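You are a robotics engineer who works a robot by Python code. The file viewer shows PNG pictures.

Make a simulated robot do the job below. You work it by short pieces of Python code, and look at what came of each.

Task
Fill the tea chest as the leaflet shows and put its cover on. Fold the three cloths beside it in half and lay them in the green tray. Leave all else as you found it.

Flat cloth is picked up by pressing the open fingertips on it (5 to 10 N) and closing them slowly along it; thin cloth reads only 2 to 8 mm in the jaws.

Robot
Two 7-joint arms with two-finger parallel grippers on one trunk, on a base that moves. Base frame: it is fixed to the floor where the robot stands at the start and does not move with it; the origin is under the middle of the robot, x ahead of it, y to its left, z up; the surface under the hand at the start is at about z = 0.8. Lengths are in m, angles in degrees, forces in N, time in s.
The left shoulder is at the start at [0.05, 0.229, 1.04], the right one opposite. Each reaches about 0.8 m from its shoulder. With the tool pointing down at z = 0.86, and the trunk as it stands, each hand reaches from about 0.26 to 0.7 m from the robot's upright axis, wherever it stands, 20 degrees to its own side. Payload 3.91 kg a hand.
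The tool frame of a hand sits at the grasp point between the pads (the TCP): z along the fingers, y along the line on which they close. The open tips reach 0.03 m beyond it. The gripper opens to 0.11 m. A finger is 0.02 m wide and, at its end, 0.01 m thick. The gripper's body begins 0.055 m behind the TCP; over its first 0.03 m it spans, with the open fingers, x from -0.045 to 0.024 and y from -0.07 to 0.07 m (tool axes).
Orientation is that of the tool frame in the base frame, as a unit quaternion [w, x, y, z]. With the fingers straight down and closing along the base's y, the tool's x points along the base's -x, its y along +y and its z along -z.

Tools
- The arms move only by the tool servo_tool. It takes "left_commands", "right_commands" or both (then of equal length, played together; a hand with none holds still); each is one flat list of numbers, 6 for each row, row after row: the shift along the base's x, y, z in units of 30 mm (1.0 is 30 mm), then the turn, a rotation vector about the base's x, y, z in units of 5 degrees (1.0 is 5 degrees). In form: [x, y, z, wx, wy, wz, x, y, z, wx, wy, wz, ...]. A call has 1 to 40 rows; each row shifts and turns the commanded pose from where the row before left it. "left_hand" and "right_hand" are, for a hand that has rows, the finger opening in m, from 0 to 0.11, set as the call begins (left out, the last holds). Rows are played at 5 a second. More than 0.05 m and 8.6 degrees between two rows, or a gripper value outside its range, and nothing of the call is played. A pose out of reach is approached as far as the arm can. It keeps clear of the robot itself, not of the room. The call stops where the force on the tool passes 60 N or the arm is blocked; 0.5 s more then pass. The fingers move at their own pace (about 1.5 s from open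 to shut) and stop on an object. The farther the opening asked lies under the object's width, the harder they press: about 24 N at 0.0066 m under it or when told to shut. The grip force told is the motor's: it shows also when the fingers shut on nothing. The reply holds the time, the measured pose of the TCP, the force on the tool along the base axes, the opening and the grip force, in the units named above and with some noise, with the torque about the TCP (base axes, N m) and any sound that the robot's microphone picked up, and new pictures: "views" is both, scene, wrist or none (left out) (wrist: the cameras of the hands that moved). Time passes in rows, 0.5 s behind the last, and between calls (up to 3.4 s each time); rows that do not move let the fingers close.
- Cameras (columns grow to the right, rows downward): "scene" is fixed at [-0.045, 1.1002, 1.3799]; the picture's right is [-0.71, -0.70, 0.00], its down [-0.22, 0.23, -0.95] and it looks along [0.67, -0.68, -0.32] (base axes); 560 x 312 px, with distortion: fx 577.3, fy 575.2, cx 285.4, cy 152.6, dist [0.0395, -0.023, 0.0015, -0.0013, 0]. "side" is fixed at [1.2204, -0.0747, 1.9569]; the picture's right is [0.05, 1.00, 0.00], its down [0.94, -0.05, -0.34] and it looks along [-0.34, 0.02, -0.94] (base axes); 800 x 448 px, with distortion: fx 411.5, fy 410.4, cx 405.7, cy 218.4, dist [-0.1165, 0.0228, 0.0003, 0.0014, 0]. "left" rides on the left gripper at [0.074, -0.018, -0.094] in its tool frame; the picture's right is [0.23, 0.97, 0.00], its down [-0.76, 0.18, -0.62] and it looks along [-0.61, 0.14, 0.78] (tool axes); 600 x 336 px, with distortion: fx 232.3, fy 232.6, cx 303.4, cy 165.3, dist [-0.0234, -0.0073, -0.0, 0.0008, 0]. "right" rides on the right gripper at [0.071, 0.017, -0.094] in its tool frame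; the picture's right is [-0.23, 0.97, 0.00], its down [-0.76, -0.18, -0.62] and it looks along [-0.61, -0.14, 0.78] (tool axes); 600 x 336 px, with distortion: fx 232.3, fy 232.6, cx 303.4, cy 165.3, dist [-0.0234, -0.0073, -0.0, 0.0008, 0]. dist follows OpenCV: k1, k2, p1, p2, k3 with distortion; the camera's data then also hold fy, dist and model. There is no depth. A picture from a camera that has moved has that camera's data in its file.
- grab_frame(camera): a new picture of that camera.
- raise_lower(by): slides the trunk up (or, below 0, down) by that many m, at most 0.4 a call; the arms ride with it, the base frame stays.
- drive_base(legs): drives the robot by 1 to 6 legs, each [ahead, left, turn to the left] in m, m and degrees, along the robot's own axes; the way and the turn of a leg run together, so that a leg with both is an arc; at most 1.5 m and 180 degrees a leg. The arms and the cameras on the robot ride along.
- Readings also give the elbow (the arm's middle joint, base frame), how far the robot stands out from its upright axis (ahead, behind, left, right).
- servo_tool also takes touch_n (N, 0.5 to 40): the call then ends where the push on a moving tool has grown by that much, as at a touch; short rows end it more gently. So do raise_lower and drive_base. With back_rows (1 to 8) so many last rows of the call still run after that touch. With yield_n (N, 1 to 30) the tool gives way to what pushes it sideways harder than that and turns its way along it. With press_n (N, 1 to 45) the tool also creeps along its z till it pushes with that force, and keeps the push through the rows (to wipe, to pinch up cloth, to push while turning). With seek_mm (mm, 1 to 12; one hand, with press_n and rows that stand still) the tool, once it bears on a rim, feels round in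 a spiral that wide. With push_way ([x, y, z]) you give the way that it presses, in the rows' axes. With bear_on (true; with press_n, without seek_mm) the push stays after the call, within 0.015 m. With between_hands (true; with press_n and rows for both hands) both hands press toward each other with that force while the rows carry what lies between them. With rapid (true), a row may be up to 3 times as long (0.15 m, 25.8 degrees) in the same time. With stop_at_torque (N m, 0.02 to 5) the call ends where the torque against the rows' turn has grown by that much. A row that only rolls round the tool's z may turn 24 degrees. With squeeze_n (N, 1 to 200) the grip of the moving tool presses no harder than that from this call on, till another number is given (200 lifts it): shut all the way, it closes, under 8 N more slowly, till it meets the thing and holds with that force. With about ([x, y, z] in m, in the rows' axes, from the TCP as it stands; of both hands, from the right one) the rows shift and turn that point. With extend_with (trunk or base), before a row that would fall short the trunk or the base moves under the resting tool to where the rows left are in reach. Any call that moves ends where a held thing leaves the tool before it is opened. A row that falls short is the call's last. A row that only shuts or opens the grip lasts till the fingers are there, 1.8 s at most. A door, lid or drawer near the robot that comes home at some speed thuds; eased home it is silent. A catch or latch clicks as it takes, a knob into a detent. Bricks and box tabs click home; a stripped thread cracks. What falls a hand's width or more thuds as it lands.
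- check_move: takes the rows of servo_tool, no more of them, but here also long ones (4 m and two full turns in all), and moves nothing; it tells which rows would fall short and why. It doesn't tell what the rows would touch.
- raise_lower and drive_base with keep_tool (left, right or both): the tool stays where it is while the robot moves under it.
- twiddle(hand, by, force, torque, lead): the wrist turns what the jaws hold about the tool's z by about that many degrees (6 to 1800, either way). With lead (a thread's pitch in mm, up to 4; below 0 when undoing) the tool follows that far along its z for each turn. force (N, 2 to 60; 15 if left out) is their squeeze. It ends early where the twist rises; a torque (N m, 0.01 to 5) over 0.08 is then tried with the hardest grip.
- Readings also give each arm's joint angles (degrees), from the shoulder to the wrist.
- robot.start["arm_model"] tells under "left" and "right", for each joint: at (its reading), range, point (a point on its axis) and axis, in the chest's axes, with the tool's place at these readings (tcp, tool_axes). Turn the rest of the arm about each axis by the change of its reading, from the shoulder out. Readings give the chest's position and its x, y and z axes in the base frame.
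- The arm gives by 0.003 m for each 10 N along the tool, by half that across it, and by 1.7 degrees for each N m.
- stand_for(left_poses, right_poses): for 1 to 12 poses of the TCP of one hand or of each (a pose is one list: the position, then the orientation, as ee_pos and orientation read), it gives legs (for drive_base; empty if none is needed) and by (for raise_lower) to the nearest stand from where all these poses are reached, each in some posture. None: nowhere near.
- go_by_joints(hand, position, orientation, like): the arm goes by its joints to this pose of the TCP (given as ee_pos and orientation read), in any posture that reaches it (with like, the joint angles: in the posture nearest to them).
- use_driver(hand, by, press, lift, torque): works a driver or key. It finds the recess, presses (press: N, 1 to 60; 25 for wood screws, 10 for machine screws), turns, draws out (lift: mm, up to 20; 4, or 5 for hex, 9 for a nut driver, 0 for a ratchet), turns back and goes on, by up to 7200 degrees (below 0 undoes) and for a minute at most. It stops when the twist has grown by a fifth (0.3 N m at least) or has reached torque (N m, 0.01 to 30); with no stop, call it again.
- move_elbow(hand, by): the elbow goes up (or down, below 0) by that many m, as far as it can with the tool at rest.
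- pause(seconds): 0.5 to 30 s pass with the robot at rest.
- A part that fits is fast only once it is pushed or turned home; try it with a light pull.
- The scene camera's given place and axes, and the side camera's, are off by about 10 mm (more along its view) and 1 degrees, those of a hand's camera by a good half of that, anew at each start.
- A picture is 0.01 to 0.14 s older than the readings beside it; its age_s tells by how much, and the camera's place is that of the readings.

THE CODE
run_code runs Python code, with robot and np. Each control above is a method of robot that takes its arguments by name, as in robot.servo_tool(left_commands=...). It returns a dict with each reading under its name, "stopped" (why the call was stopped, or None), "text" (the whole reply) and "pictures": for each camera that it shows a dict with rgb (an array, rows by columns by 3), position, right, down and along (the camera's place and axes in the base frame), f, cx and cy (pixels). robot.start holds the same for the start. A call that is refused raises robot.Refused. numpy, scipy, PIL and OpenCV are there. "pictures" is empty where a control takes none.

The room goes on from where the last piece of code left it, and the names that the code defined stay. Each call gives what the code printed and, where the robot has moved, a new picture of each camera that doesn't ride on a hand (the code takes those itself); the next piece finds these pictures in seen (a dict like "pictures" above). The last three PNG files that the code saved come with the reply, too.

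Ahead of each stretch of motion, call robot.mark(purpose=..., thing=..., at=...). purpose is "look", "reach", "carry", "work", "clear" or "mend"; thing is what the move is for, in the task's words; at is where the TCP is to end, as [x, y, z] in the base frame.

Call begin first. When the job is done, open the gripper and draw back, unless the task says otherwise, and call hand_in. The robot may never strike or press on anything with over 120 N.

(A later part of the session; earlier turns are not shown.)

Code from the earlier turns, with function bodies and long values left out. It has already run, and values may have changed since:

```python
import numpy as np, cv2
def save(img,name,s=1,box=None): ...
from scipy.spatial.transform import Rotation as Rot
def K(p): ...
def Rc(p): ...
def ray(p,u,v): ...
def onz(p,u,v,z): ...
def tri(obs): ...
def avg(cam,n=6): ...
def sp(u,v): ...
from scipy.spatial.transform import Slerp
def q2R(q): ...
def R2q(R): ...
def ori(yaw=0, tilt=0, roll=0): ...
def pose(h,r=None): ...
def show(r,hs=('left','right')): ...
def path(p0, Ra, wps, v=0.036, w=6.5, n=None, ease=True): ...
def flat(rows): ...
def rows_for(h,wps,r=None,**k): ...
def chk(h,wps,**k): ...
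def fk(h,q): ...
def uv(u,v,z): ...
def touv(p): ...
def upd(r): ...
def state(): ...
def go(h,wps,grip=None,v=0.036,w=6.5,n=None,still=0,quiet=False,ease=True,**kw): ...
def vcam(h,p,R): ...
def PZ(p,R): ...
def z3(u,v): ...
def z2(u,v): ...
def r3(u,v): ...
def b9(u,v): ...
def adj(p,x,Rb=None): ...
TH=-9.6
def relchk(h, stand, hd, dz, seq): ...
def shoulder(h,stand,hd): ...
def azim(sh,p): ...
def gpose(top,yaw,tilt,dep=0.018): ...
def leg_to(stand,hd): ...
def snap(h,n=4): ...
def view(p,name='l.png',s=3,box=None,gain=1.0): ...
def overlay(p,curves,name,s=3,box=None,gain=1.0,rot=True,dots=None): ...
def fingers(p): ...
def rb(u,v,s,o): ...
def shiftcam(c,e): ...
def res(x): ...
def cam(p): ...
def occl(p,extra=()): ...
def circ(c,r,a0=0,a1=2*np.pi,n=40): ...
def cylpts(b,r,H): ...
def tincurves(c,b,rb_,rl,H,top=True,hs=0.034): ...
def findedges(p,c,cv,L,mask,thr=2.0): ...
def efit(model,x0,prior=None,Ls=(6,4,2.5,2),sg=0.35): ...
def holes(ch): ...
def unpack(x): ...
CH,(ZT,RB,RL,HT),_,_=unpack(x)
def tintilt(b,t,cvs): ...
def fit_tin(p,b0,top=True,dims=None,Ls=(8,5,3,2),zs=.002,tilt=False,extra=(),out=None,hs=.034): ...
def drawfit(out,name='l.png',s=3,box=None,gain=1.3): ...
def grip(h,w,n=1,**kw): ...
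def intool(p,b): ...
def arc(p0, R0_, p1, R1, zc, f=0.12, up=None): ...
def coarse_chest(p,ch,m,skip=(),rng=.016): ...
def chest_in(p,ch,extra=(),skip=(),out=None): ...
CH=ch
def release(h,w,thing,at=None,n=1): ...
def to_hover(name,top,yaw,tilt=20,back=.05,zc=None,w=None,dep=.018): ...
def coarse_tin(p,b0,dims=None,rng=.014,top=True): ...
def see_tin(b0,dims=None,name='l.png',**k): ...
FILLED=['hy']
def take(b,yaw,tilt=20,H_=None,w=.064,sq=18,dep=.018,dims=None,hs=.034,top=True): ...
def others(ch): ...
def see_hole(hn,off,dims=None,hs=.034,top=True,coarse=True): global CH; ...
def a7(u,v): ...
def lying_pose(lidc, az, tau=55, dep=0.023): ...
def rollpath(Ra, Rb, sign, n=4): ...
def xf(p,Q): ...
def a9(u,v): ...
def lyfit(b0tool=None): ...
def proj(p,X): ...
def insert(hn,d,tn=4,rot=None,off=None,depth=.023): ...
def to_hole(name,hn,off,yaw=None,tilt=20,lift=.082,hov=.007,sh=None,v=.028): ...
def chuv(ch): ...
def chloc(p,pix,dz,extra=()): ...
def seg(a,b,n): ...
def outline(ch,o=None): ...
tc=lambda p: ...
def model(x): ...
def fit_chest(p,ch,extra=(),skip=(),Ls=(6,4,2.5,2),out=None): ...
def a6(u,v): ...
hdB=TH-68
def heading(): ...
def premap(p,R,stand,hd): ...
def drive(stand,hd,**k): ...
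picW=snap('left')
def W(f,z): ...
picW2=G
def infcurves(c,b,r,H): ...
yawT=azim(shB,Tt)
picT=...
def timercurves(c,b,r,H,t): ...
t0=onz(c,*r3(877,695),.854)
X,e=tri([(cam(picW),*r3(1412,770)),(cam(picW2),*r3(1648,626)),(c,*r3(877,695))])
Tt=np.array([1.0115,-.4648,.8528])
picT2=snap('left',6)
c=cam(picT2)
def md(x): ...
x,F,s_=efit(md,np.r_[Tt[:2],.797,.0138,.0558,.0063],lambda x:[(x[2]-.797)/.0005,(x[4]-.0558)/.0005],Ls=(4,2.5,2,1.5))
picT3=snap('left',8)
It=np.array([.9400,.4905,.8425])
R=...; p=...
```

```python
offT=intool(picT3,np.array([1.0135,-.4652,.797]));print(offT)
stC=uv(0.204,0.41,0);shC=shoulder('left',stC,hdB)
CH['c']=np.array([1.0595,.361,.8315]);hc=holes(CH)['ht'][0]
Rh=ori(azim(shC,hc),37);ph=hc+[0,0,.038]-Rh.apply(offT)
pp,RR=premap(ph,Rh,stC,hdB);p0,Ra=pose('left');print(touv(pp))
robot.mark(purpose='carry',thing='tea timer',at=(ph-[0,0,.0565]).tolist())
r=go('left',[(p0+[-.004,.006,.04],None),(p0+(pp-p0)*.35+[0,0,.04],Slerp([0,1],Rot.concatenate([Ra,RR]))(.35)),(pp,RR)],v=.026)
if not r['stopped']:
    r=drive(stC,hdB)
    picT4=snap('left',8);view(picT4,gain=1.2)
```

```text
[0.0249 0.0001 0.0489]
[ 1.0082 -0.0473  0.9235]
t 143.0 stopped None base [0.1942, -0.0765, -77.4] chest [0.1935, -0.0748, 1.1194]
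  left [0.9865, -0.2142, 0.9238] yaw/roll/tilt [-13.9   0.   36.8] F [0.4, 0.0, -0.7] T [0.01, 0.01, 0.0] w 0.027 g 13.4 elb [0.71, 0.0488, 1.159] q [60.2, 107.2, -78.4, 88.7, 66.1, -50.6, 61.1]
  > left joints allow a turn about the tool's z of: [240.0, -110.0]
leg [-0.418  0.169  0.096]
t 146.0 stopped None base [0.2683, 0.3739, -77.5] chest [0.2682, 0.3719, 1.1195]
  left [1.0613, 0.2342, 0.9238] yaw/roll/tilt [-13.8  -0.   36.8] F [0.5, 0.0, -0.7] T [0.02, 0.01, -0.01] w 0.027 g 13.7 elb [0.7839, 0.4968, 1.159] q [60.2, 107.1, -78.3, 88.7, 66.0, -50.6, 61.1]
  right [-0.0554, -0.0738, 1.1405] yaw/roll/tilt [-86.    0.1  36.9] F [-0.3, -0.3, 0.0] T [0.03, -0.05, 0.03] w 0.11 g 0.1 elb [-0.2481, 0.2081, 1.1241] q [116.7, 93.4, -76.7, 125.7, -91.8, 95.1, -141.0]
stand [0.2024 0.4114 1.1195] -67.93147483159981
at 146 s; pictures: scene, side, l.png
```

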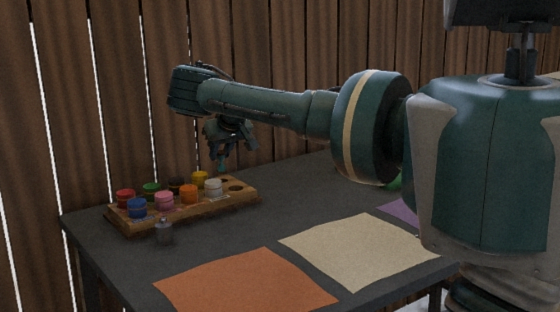

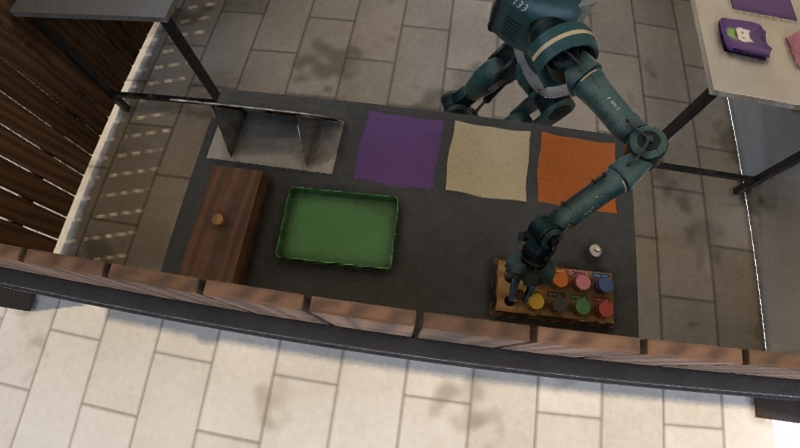

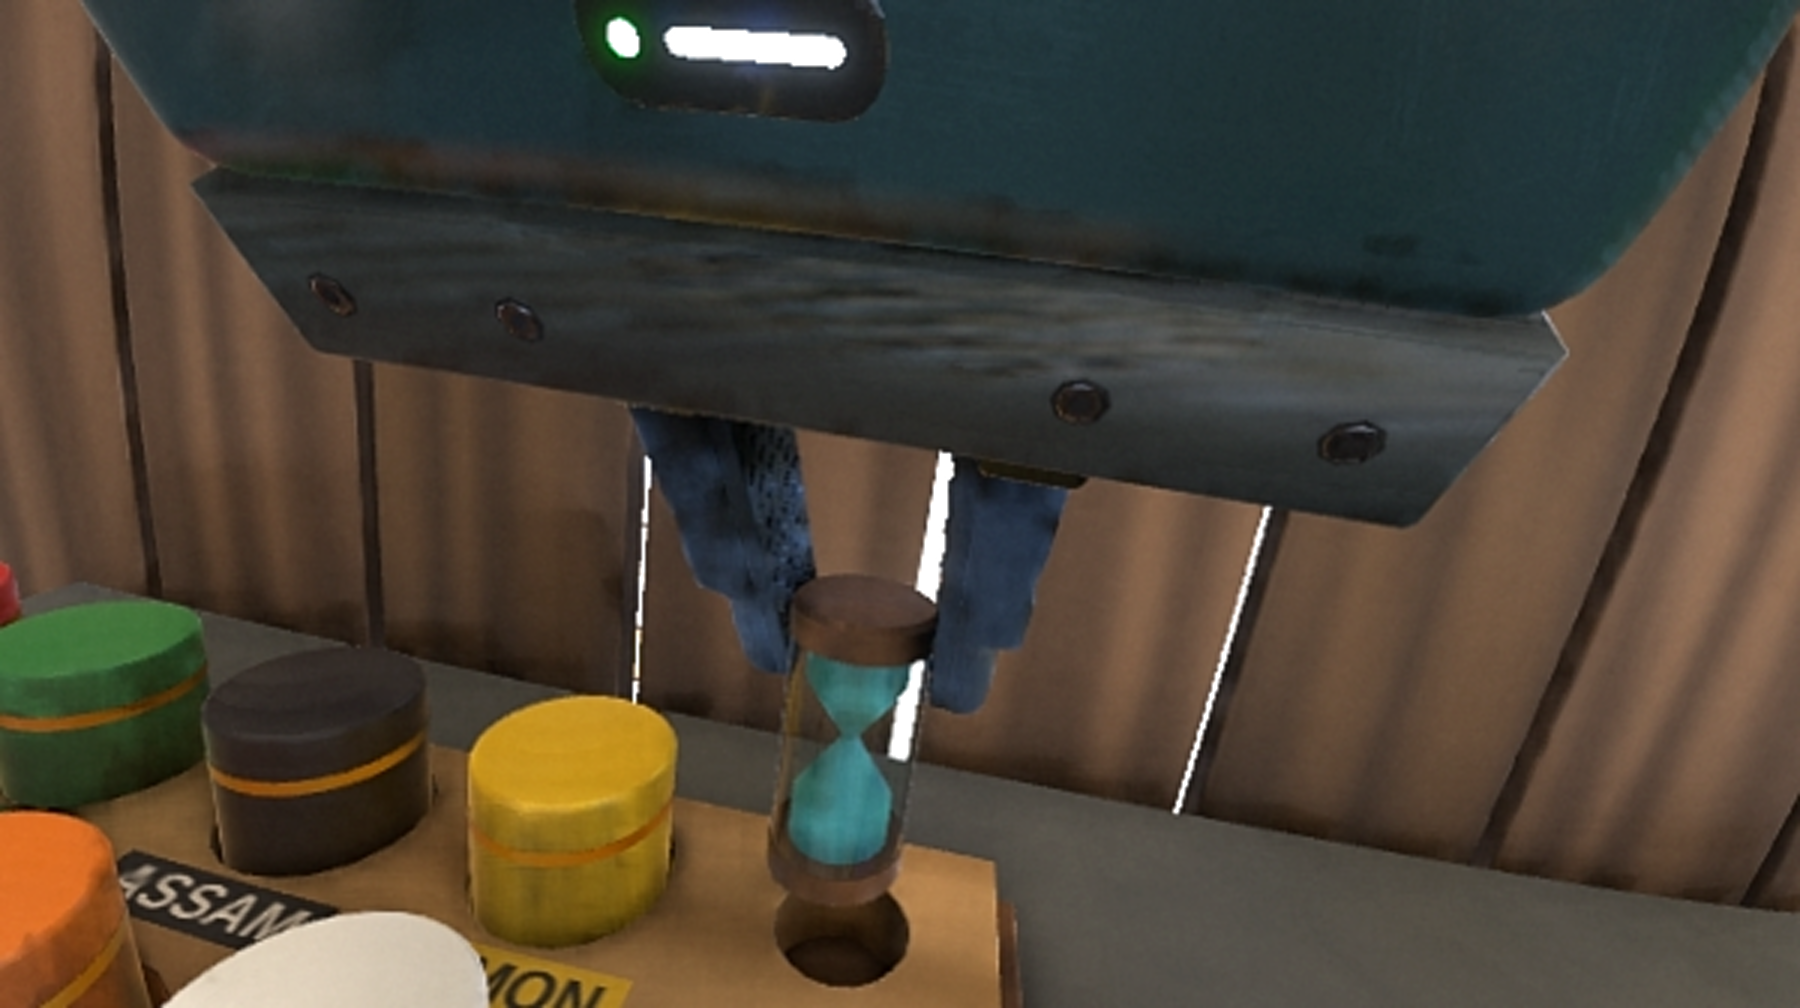

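```python
RT,HTM,TT=.014,.0565,.0065
def timercurves(c,b,r,H,t):
    d=c['position']-b;az=np.arctan2(d[1],d[0]);al=np.arccos(r/np.hypot(d[0],d[1]))
    cv=[circ(b,r,az-al,az+al,24),circ(b+[0,0,H],r,az+al,az+2*np.pi-al,24),circ(b+[0,0,H-t],r,az-al*.9,az+al*.9,20)]
    for s in(1,-1):
        q=b+r*np.array([np.cos(az+s*al),np.sin(az+s*al),0])
        cv+=[q+np.outer(np.linspace(.001,t-.001,5),[0,0,1]),q+np.outer(np.linspace(H-t+.001,H-.001,5),[0,0,1])]
    return cv
def fit_timer(p,b0,t0=(0,0),free=False,Ls=(4,2.5,2,1.5),out=None,ts=.05):
    c=cam(p);m=occl(p)
    def md(x): return [(p,c,cv,m) for cv in tintilt(x[:3],x[3:5],timercurves(c,x[:3],RT,x[5],x[6]))]
    x,F,s_=efit(md,np.r_[b0,t0,HTM,TT],lambda x:np.r_[(x[3:5]-t0)/ts,(x[5]-HTM)/(.002 if free else .0001),(x[6]-TT)/.001],Ls=Ls)
    print('timer',x[:3],'tilt',np.degrees(x[3:5]),x[5:],'tool',intool(p,x[:3]),'res',np.median(abs(s_.fun))*.35)
    if out is not None: out+=list(zip(md(x),F))
    return x
def onplane_y(p,pix,y=.0007):
    c=cam(p);d=p['R'].inv().apply(ray(c,*pix));o=intool(p,c['position']);return p['tcp']+p['R'].apply(o+d*(y-o[1])/d[1])
# start: pick the depth from the cap's width
c=cam(picT4);a1,a2=ray(c,*r3(768,860)),ray(c,*r3(900,870));an=np.arccos(a1@a2);dd=RT/np.sin(an/2);m_=(a1+a2)/np.linalg.norm(a1+a2);b0=c['position']+m_*dd-[0,0,.003];print(b0,intool(picT4,b0))
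o=[];xt=fit_timer(picT4,b0,out=o,free=True,Ls=(6,4,3,2,1.5));drawfit(o,'a.png',8,(230,180,350,336))
o=[];x3=fit_timer(picT3,picT3['tcp']+picT3['R'].apply(offT),out=o,free=True,ts=.001);drawfit(o,'b.png',8,(230,160,350,300))
```

```text
[1.0702 0.2322 0.85  ] [0.0369 0.0002 0.0646]
timer [1.0731 0.2328 0.8505] tilt [ 4.9476 -2.0636] [0.0521 0.006 ] tool [0.0344 0.0015 0.0658] res 0.3037236650225128
timer [ 1.0134 -0.4642  0.7964] tilt [ 0.0138 -0.0062] [0.0571 0.0069] tool [0.0258 0.0009 0.0489] res 0.19120746295328817
at 146 s; pictures: a.png, b.png
```

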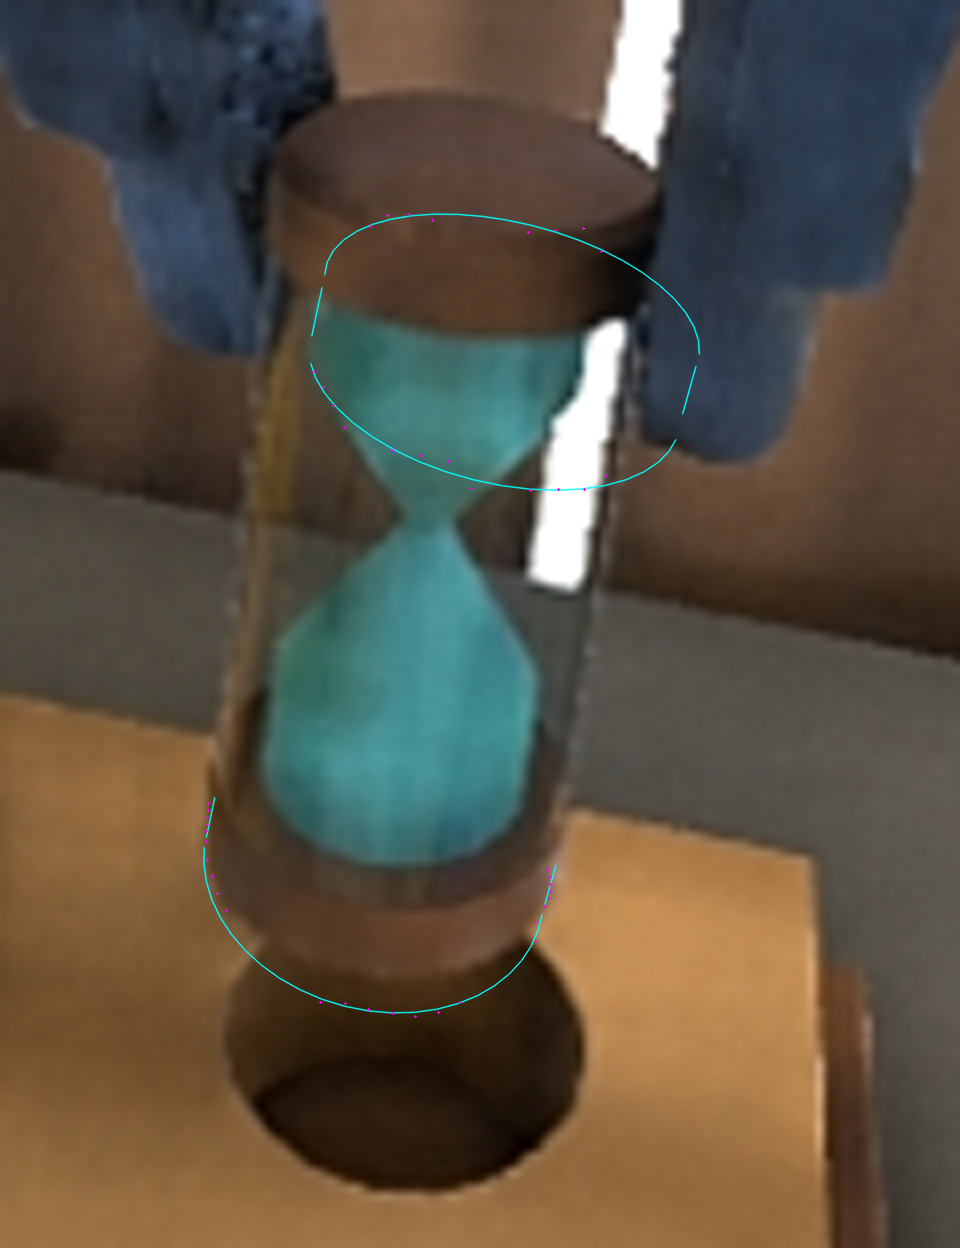

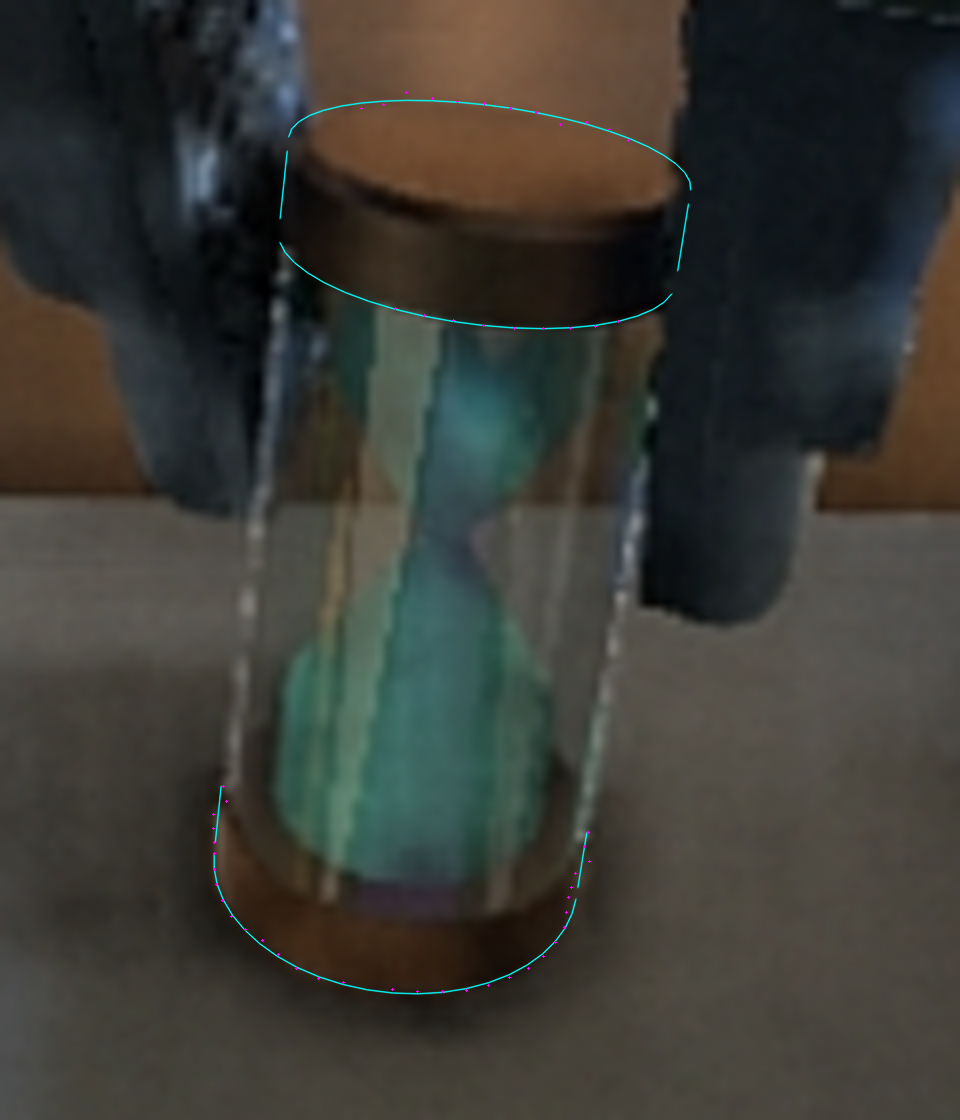

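```python
HTM=.057;TT=.0069
b0=picT4['tcp']+picT4['R'].apply([.0258,.0009,.0489])-[0,0,.0115]
o=[];xt=fit_timer(picT4,b0,out=o,Ls=(4,3,2,1.5));
ex=[cylpts(xt[:3],RT,HTM)]+others(CH)
ch,H=chest_in(picT4,CH,extra=ex,skip=FILLED,out=o);drawfit(o,'a.png',8,(230,180,350,336));drawfit(o)
print((H['ht']-xt[:3])*1000)
```

```text
timer [1.0695 0.2328 0.8567] tilt [ 0.2005 -0.4765] [0.057  0.0061] tool [0.0335 0.0007 0.0587] res 0.15675003704041202
coarse [ 4.  0. -2.]
chest [1.0637 0.36   0.8328] d [ 0.1924 -1.0248  3.3477] yaw -9.95 tilt [ 0.3082 -0.7209] n 41 res 0.11
[  5.4909  -4.5962 -24.4221]
at 146 s; pictures: a.png, l.png
```

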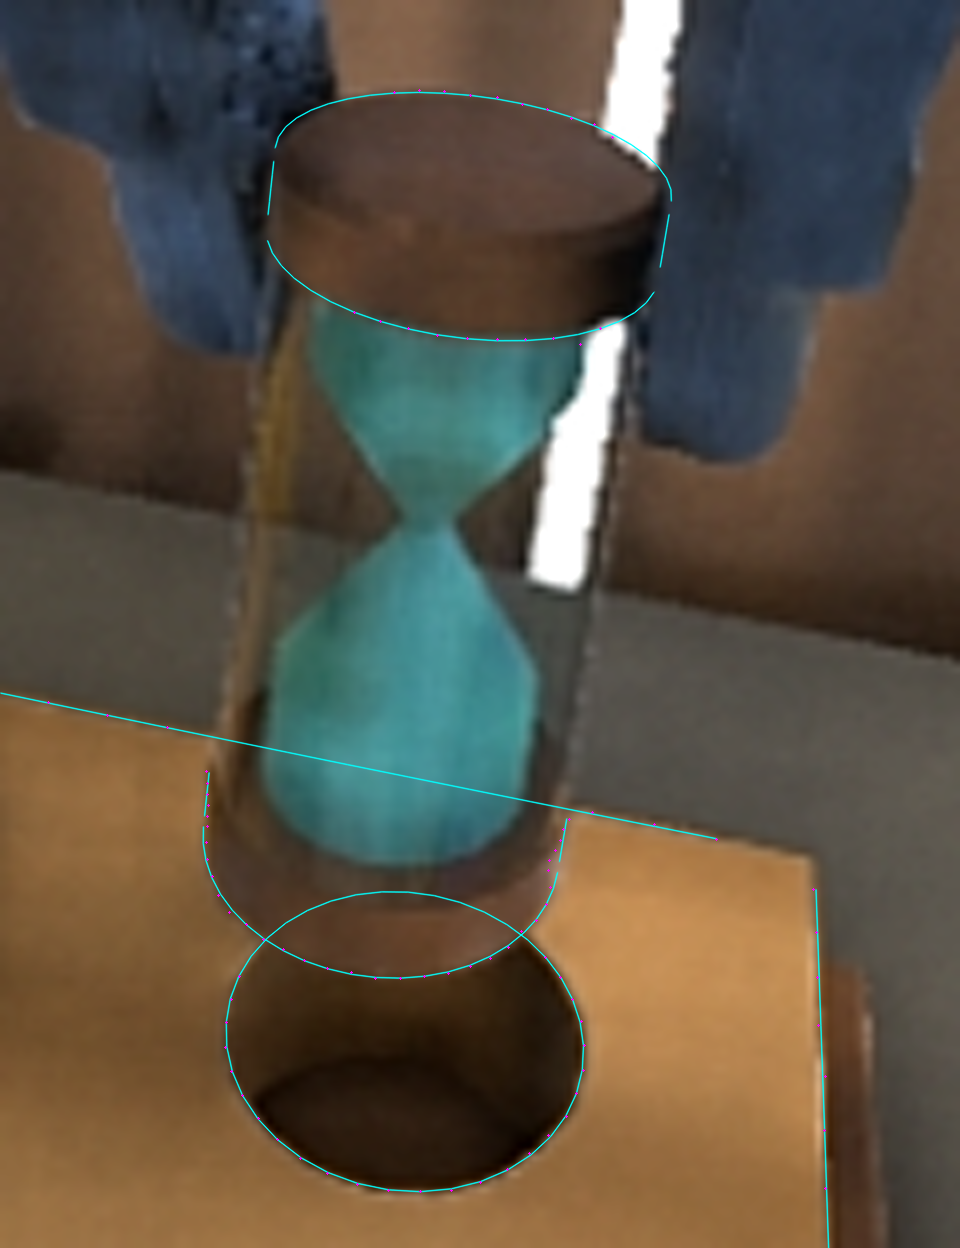

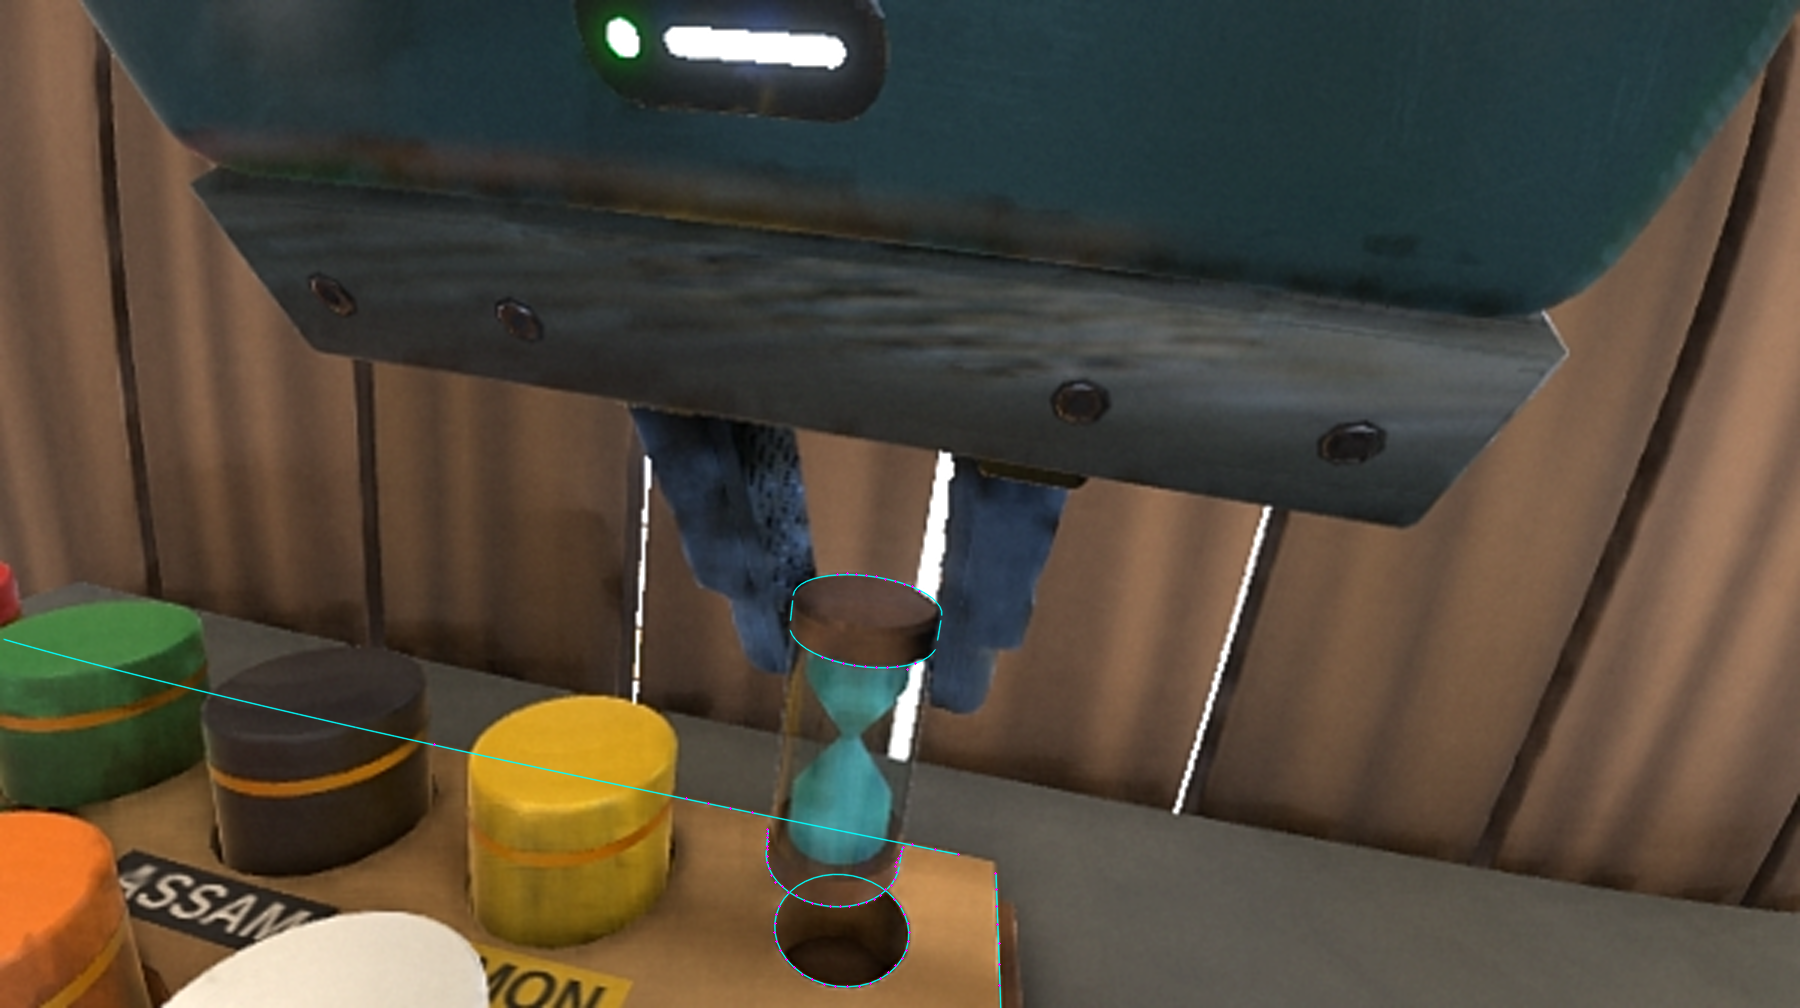

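```python
CH=ch;d=H['ht']-xt[:3];offT=intool(picT4,xt[:3]);p0,_=pose('left')
r=go('left',[(p0+[d[0],d[1],d[2]+.006],None)],n=3,ease=False)
picT5=snap('left',8);o=[]
xt5=fit_timer(picT5,picT5['tcp']+picT5['R'].apply(offT),out=o,Ls=(3,2,1.5),ts=.01)
ex5=[cylpts(xt5[:3],RT,HTM)]+others(CH)
ch,H=fit_chest(picT5,CH,extra=ex5,skip=FILLED,out=o,Ls=(4,3,2));drawfit(o,'a.png',8,(230,180,350,336))
print((H['ht']-xt5[:3])*1000)
vs_=[(picT4,occl(picT4,ex)),(picT5,occl(picT5,ex5))]
def md(x):
    k=dict(CH);k['c']=x[:3];k['yaw']=x[3];R=Rot.from_rotvec([x[4],x[5],0])
    return [(p,cam(p),x[:3]+R.apply(cv-x[:3]),m) for p,m in vs_ for cv in [circ(*holes(k)['ht'])]+outline(k)]
x,F,s_=efit(md,np.r_[ch['c'],ch['yaw'],0,0],lambda x:np.r_[(x[3]-np.radians(-9.5))/.003,(x[4:]-[.01,-.007])/.005],Ls=(3,2))
k=dict(CH);k['c']=x[:3];k['yaw']=x[3];hh=x[:3]+Rot.from_rotvec([x[4],x[5],0]).apply(holes(k)['ht'][0]-x[:3]);print(x,np.median(abs(s_.fun))*.35,(hh-xt5[:3])*1000)
```

```text
t 146.8 stopped None base [0.2684, 0.3743, -77.5] chest [0.2683, 0.3721, 1.1195]
  left [1.0668, 0.2303, 0.9053] yaw/roll/tilt [-13.8   0.1  36.7] F [0.5, 0.1, -0.5] T [-0.01, 0.03, -0.02] w 0.027 g 13.8 elb [0.7892, 0.4881, 1.154] q [59.2, 104.9, -80.1, 86.3, 65.2, -48.1, 62.3]
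  > left joints allow a turn about the tool's z of: [240.0, -110.0]
timer [1.0745 0.2291 0.8384] tilt [-0.1296  0.1168] [0.057  0.0064] tool [0.0338 0.0005 0.0582] res 0.13908333526462263
chest [1.0636 0.36   0.8331] d [-0.0715  0.0304  0.2169] yaw -9.96 tilt [ 0.4333 -0.6589] n 34 res 0.08
[ 0.4563 -0.7925 -6.2506]
[ 1.0629  0.3599  0.8336 -0.1682  0.0114 -0.0143] 0.09315110179839202 [ 0.5188 -0.8245 -6.2176]
at 147 s; pictures: scene, side, a.png
```

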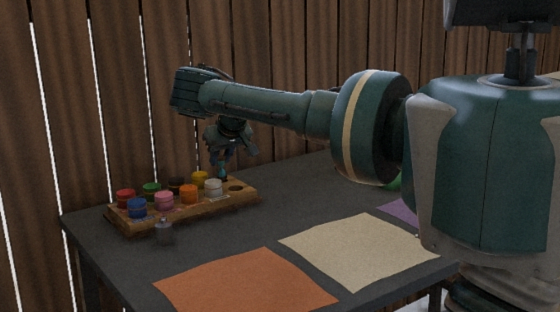

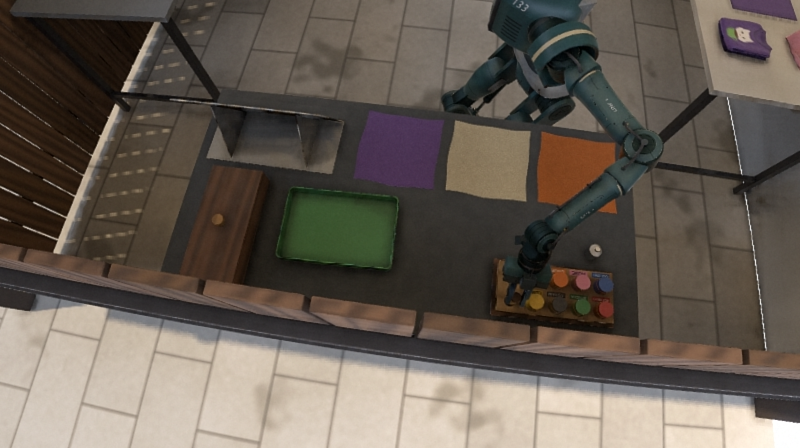

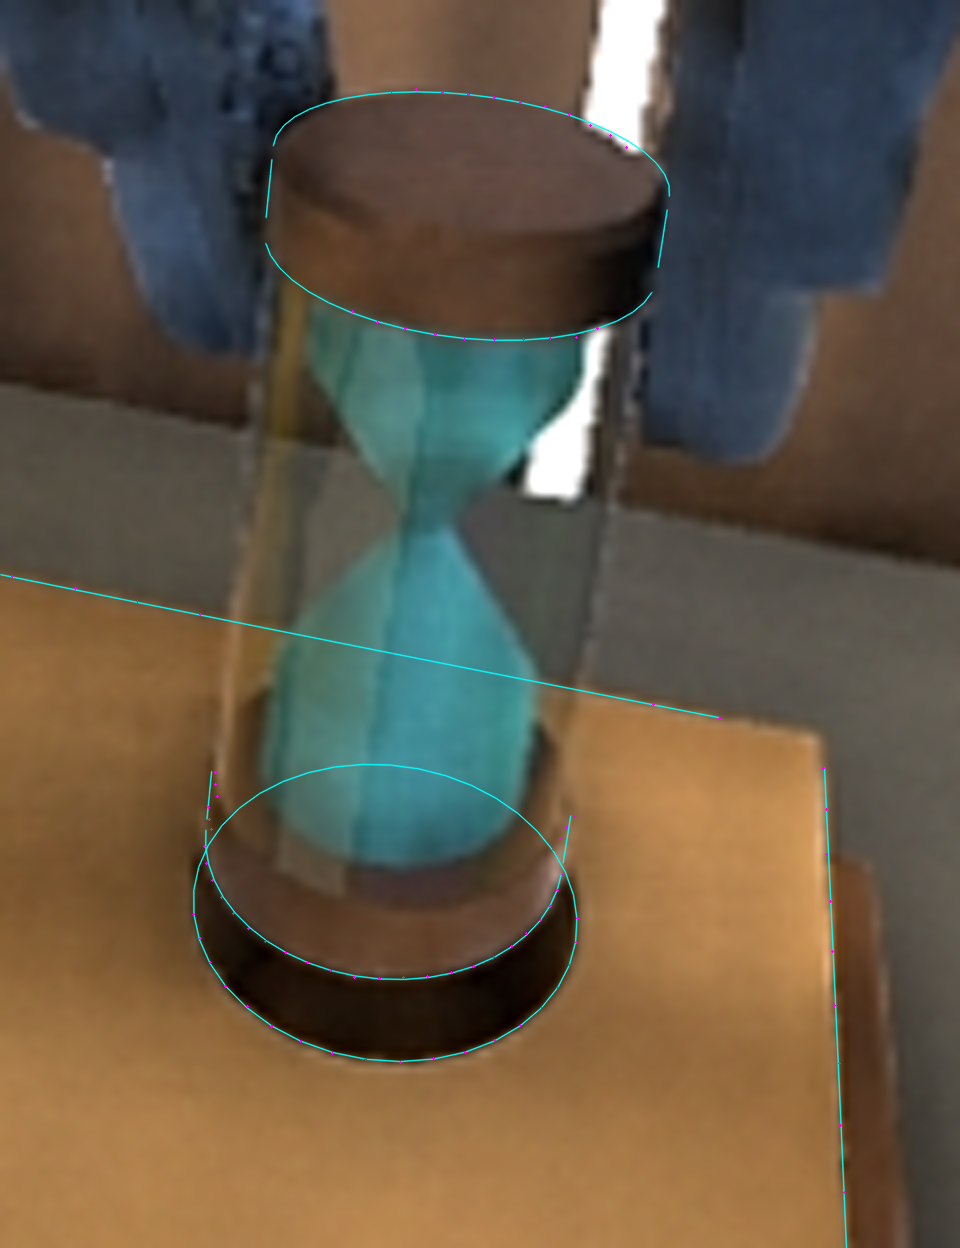

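```python
d=hh-xt5[:3]
s_=insert('ht',d,tn=3.5)
view(snap('left'),gain=1.3)
```

```text
t 149.1 stopped stopped in row 7 (left hand): the force on the tool changed by as much as was asked; the commanded pose now lies on the row's line, as far along as the tool got base [0.2684, 0.3743, -77.5] chest [0.2681, 0.3721, 1.1194]
  left [1.068, 0.2292, 0.8801] yaw/roll/tilt [-13.8  -0.   36.8] F [0.3, -0.1, -0.2] T [0.0, 0.01, 0.0] w 0.027 g 13.1 elb [0.7931, 0.479, 1.149] q [57.6, 103.0, -82.7, 84.7, 63.6, -44.4, 65.3]
  > left joints allow a turn about the tool's z of: [240.0, -110.0]
  > stopped in row 7 (left hand): the force on the tool changed by as much as was asked; the commanded pose now lies on the row's line, as far along as the tool got
sunk 0.018982441600722155 xy err [ 0.6812 -0.2755]
at 149 s; pictures: scene, side, l.png
```

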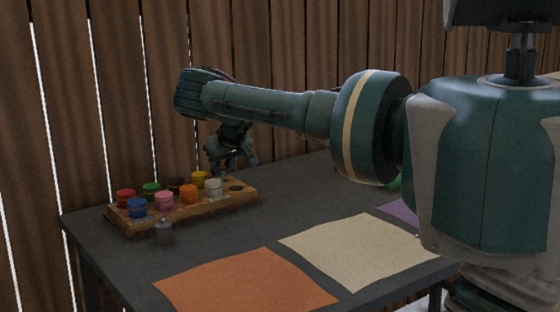

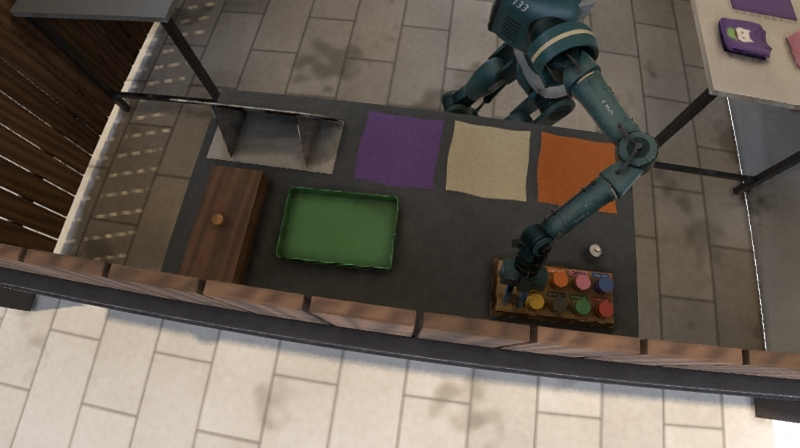

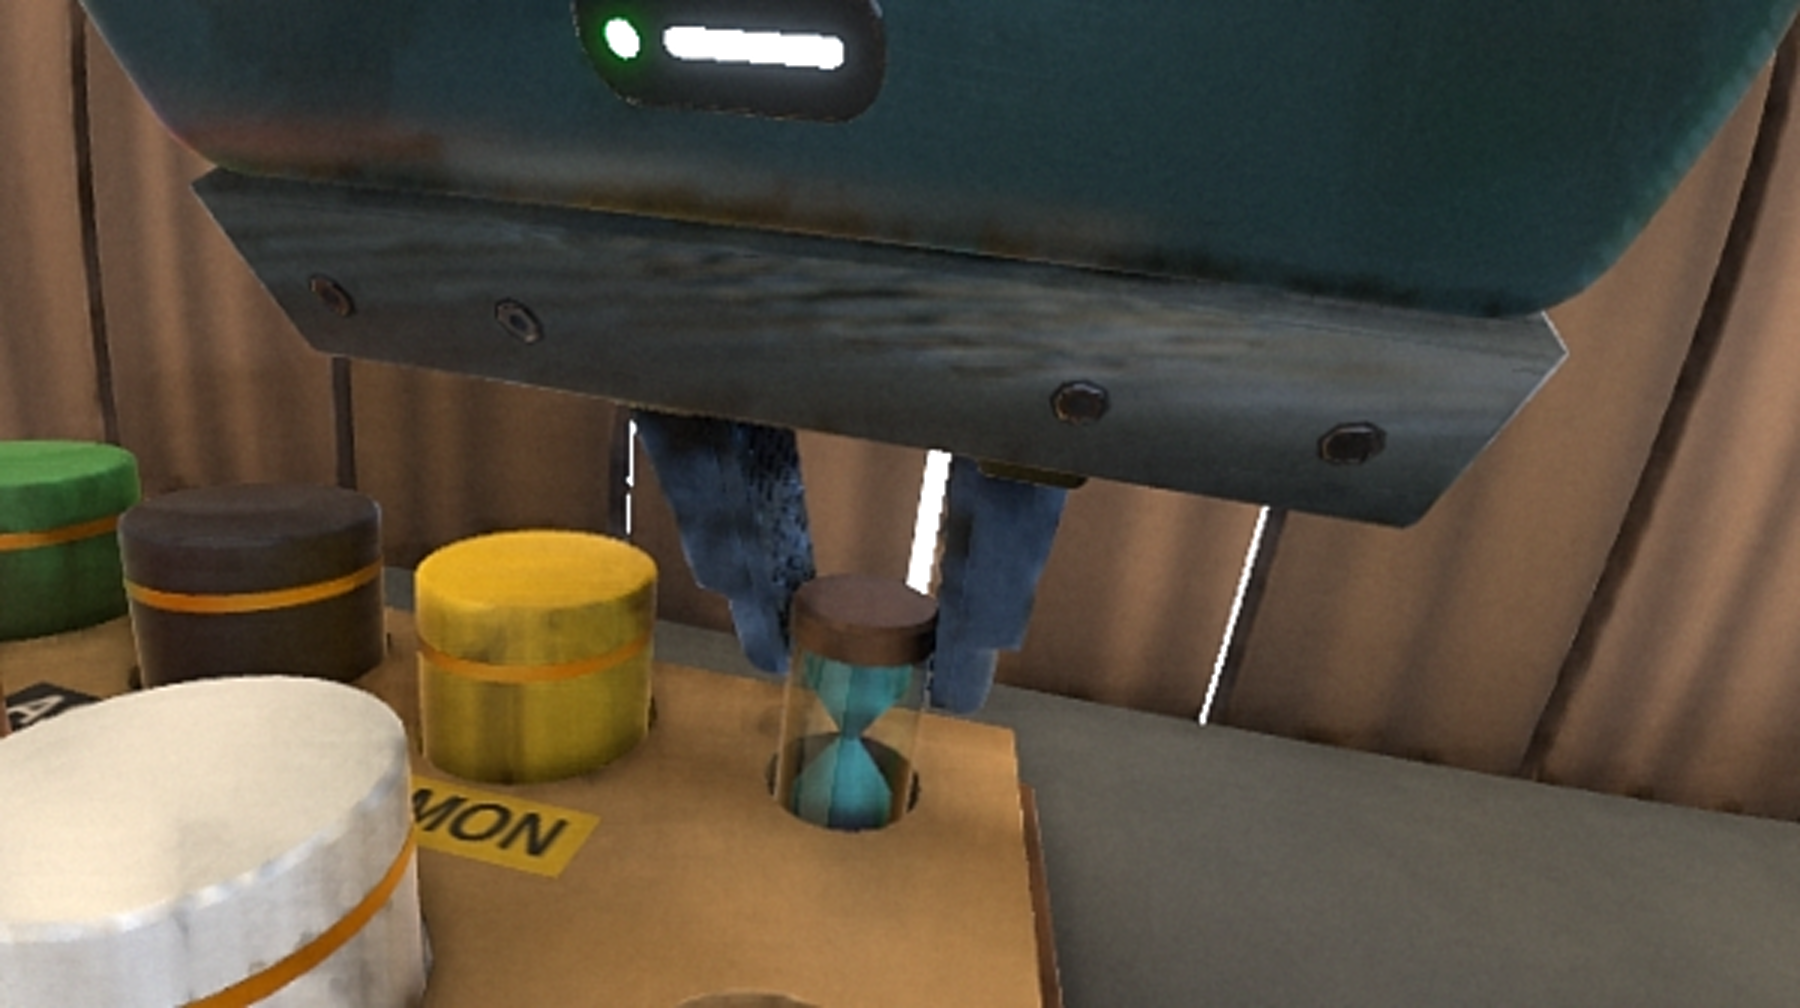

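```python
release('left',.05,'tea timer')
It=np.array([.9405,.4900,.8425]);yawI=TH
p,R=gpose(It,yawI,4,.019);ph=p-R.apply([0,0,.055]);p0,Ra=pose('left')
r=chk('left',arc(p0,Ra,ph,R,.93)+[(p,R)])
if r['text'].startswith('every'):
    to_hover('tea infuser',It,yawI,tilt=4,zc=.93,dep=.019,back=.055)
    picF=snap('left',8);view(picF,gain=1.3)
```

```text
t 149.8 stopped None base [0.2684, 0.3743, -77.5] chest [0.2681, 0.3721, 1.1195]
  left [1.0672, 0.2283, 0.8802] yaw/roll/tilt [-13.8   0.1  36.7] F [0.5, 0.1, -0.3] T [0.0, 0.02, -0.01] w 0.05 g 0.1 elb [0.7931, 0.479, 1.149] q [57.6, 103.0, -82.7, 84.9, 63.5, -44.5, 65.5]
  > left joints allow a turn about the tool's z of: [240.0, -110.0]
13 every row is in reach
t 152.6 stopped None base [0.2684, 0.3743, -77.5] chest [0.2682, 0.3719, 1.1208]
  left [0.9351, 0.4907, 0.9078] yaw/roll/tilt [-9.6 -0.1  4.1] F [0.1, -0.3, -0.2] T [0.04, 0.01, -0.01] w 0.05 g 0.0 elb [0.671, 0.6192, 1.2071] q [66.6, 139.2, -95.8, 96.4, 104.8, -63.6, 21.6]
  > left joints allow a turn about the tool's z of: [190.0, -180.0]
at 153 s; pictures: scene, side, l.png
```

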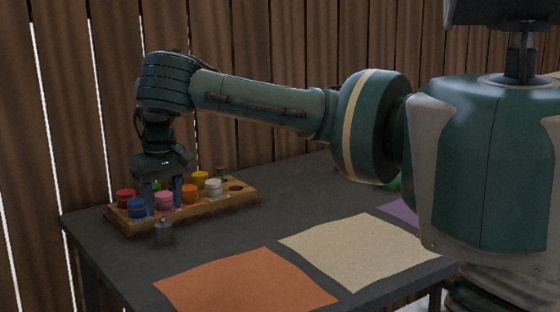

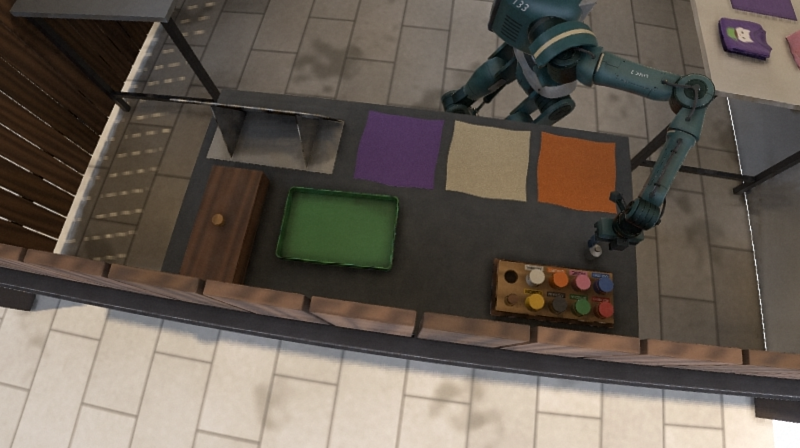

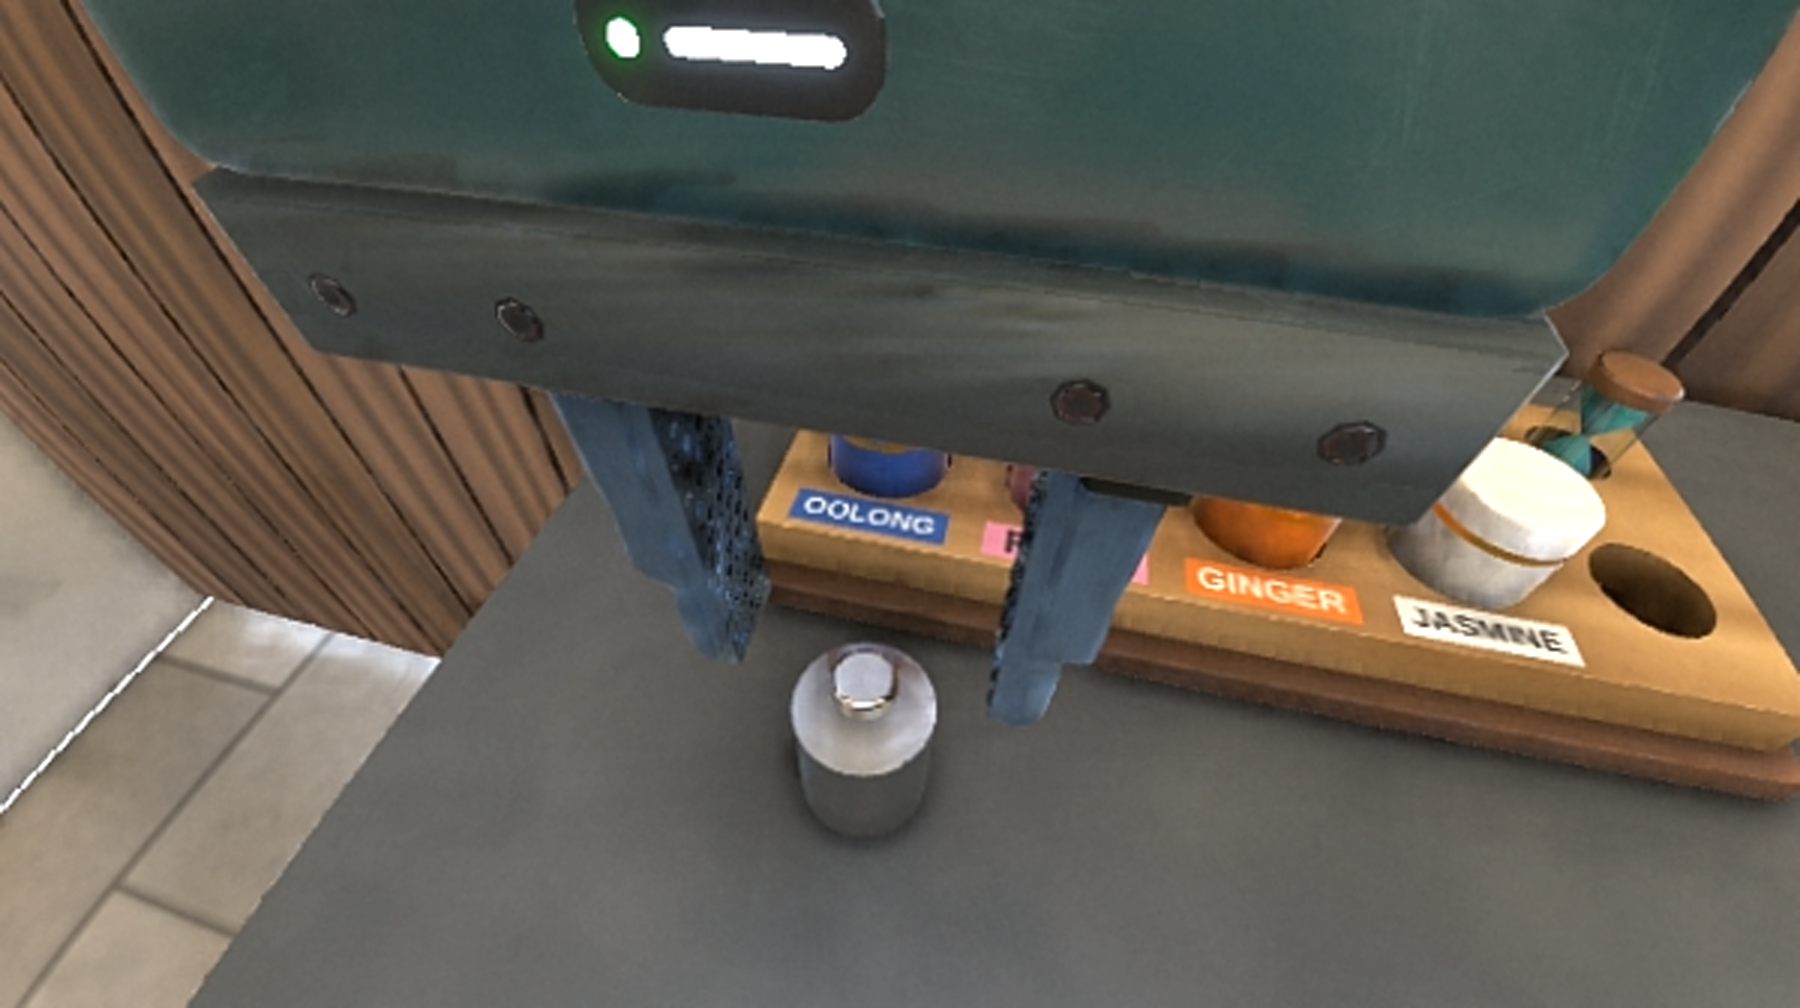

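```python
def others(ch):
    Hh=holes(ch);return [cylpts(Hh[n][0],(RT if n=='ht' else RB)+.002,.04 if n=='ht' else .036) for n in FILLED]
o=[];ch,H=chest_in(picF,CH,extra=others(CH),skip=FILLED,out=o);zt=H['hp'][2]-.0325;print(zt)
def fit_inf(p,b0,H0=.044,r0=.0178,zs=.0005,Hs=.002,rs=.001,out=None,Ls=(4,3,2,1.5)):
    c=cam(p);m=occl(p)
    def md(x): return [(p,c,cv,m) for cv in infcurves(c,x[:3],x[3],x[4])]
    x,F,s_=efit(md,np.r_[b0,r0,H0],lambda x:[(x[2]-b0[2])/zs,(x[3]-r0)/rs,(x[4]-H0)/Hs],Ls=Ls);print('inf',x,'tool',intool(p,x[:3]),np.median(abs(s_.fun))*.35)
    if out is not None: out+=list(zip(md(x),F))
    return x
t0=onz(cam(picF),*r3(864,709),zt+.044)
xi=fit_inf(picF,np.r_[t0[:2],zt],out=o);drawfit(o);drawfit(o,'a.png',10,(245,200,335,295))
```

```text
coarse [ 0. -8. -8.]
chest [1.0639 0.3531 0.8252] d [0.1912 1.1389 0.3635] yaw -10.05 tilt [-0.28   -0.5216] n 97 res 0.28
0.7921723490400981
inf [0.9473 0.4936 0.7922 0.019  0.0422] tool [-0.0032  0.0052  0.1162] 0.1907904332943194
at 153 s; pictures: l.png, a.png
```

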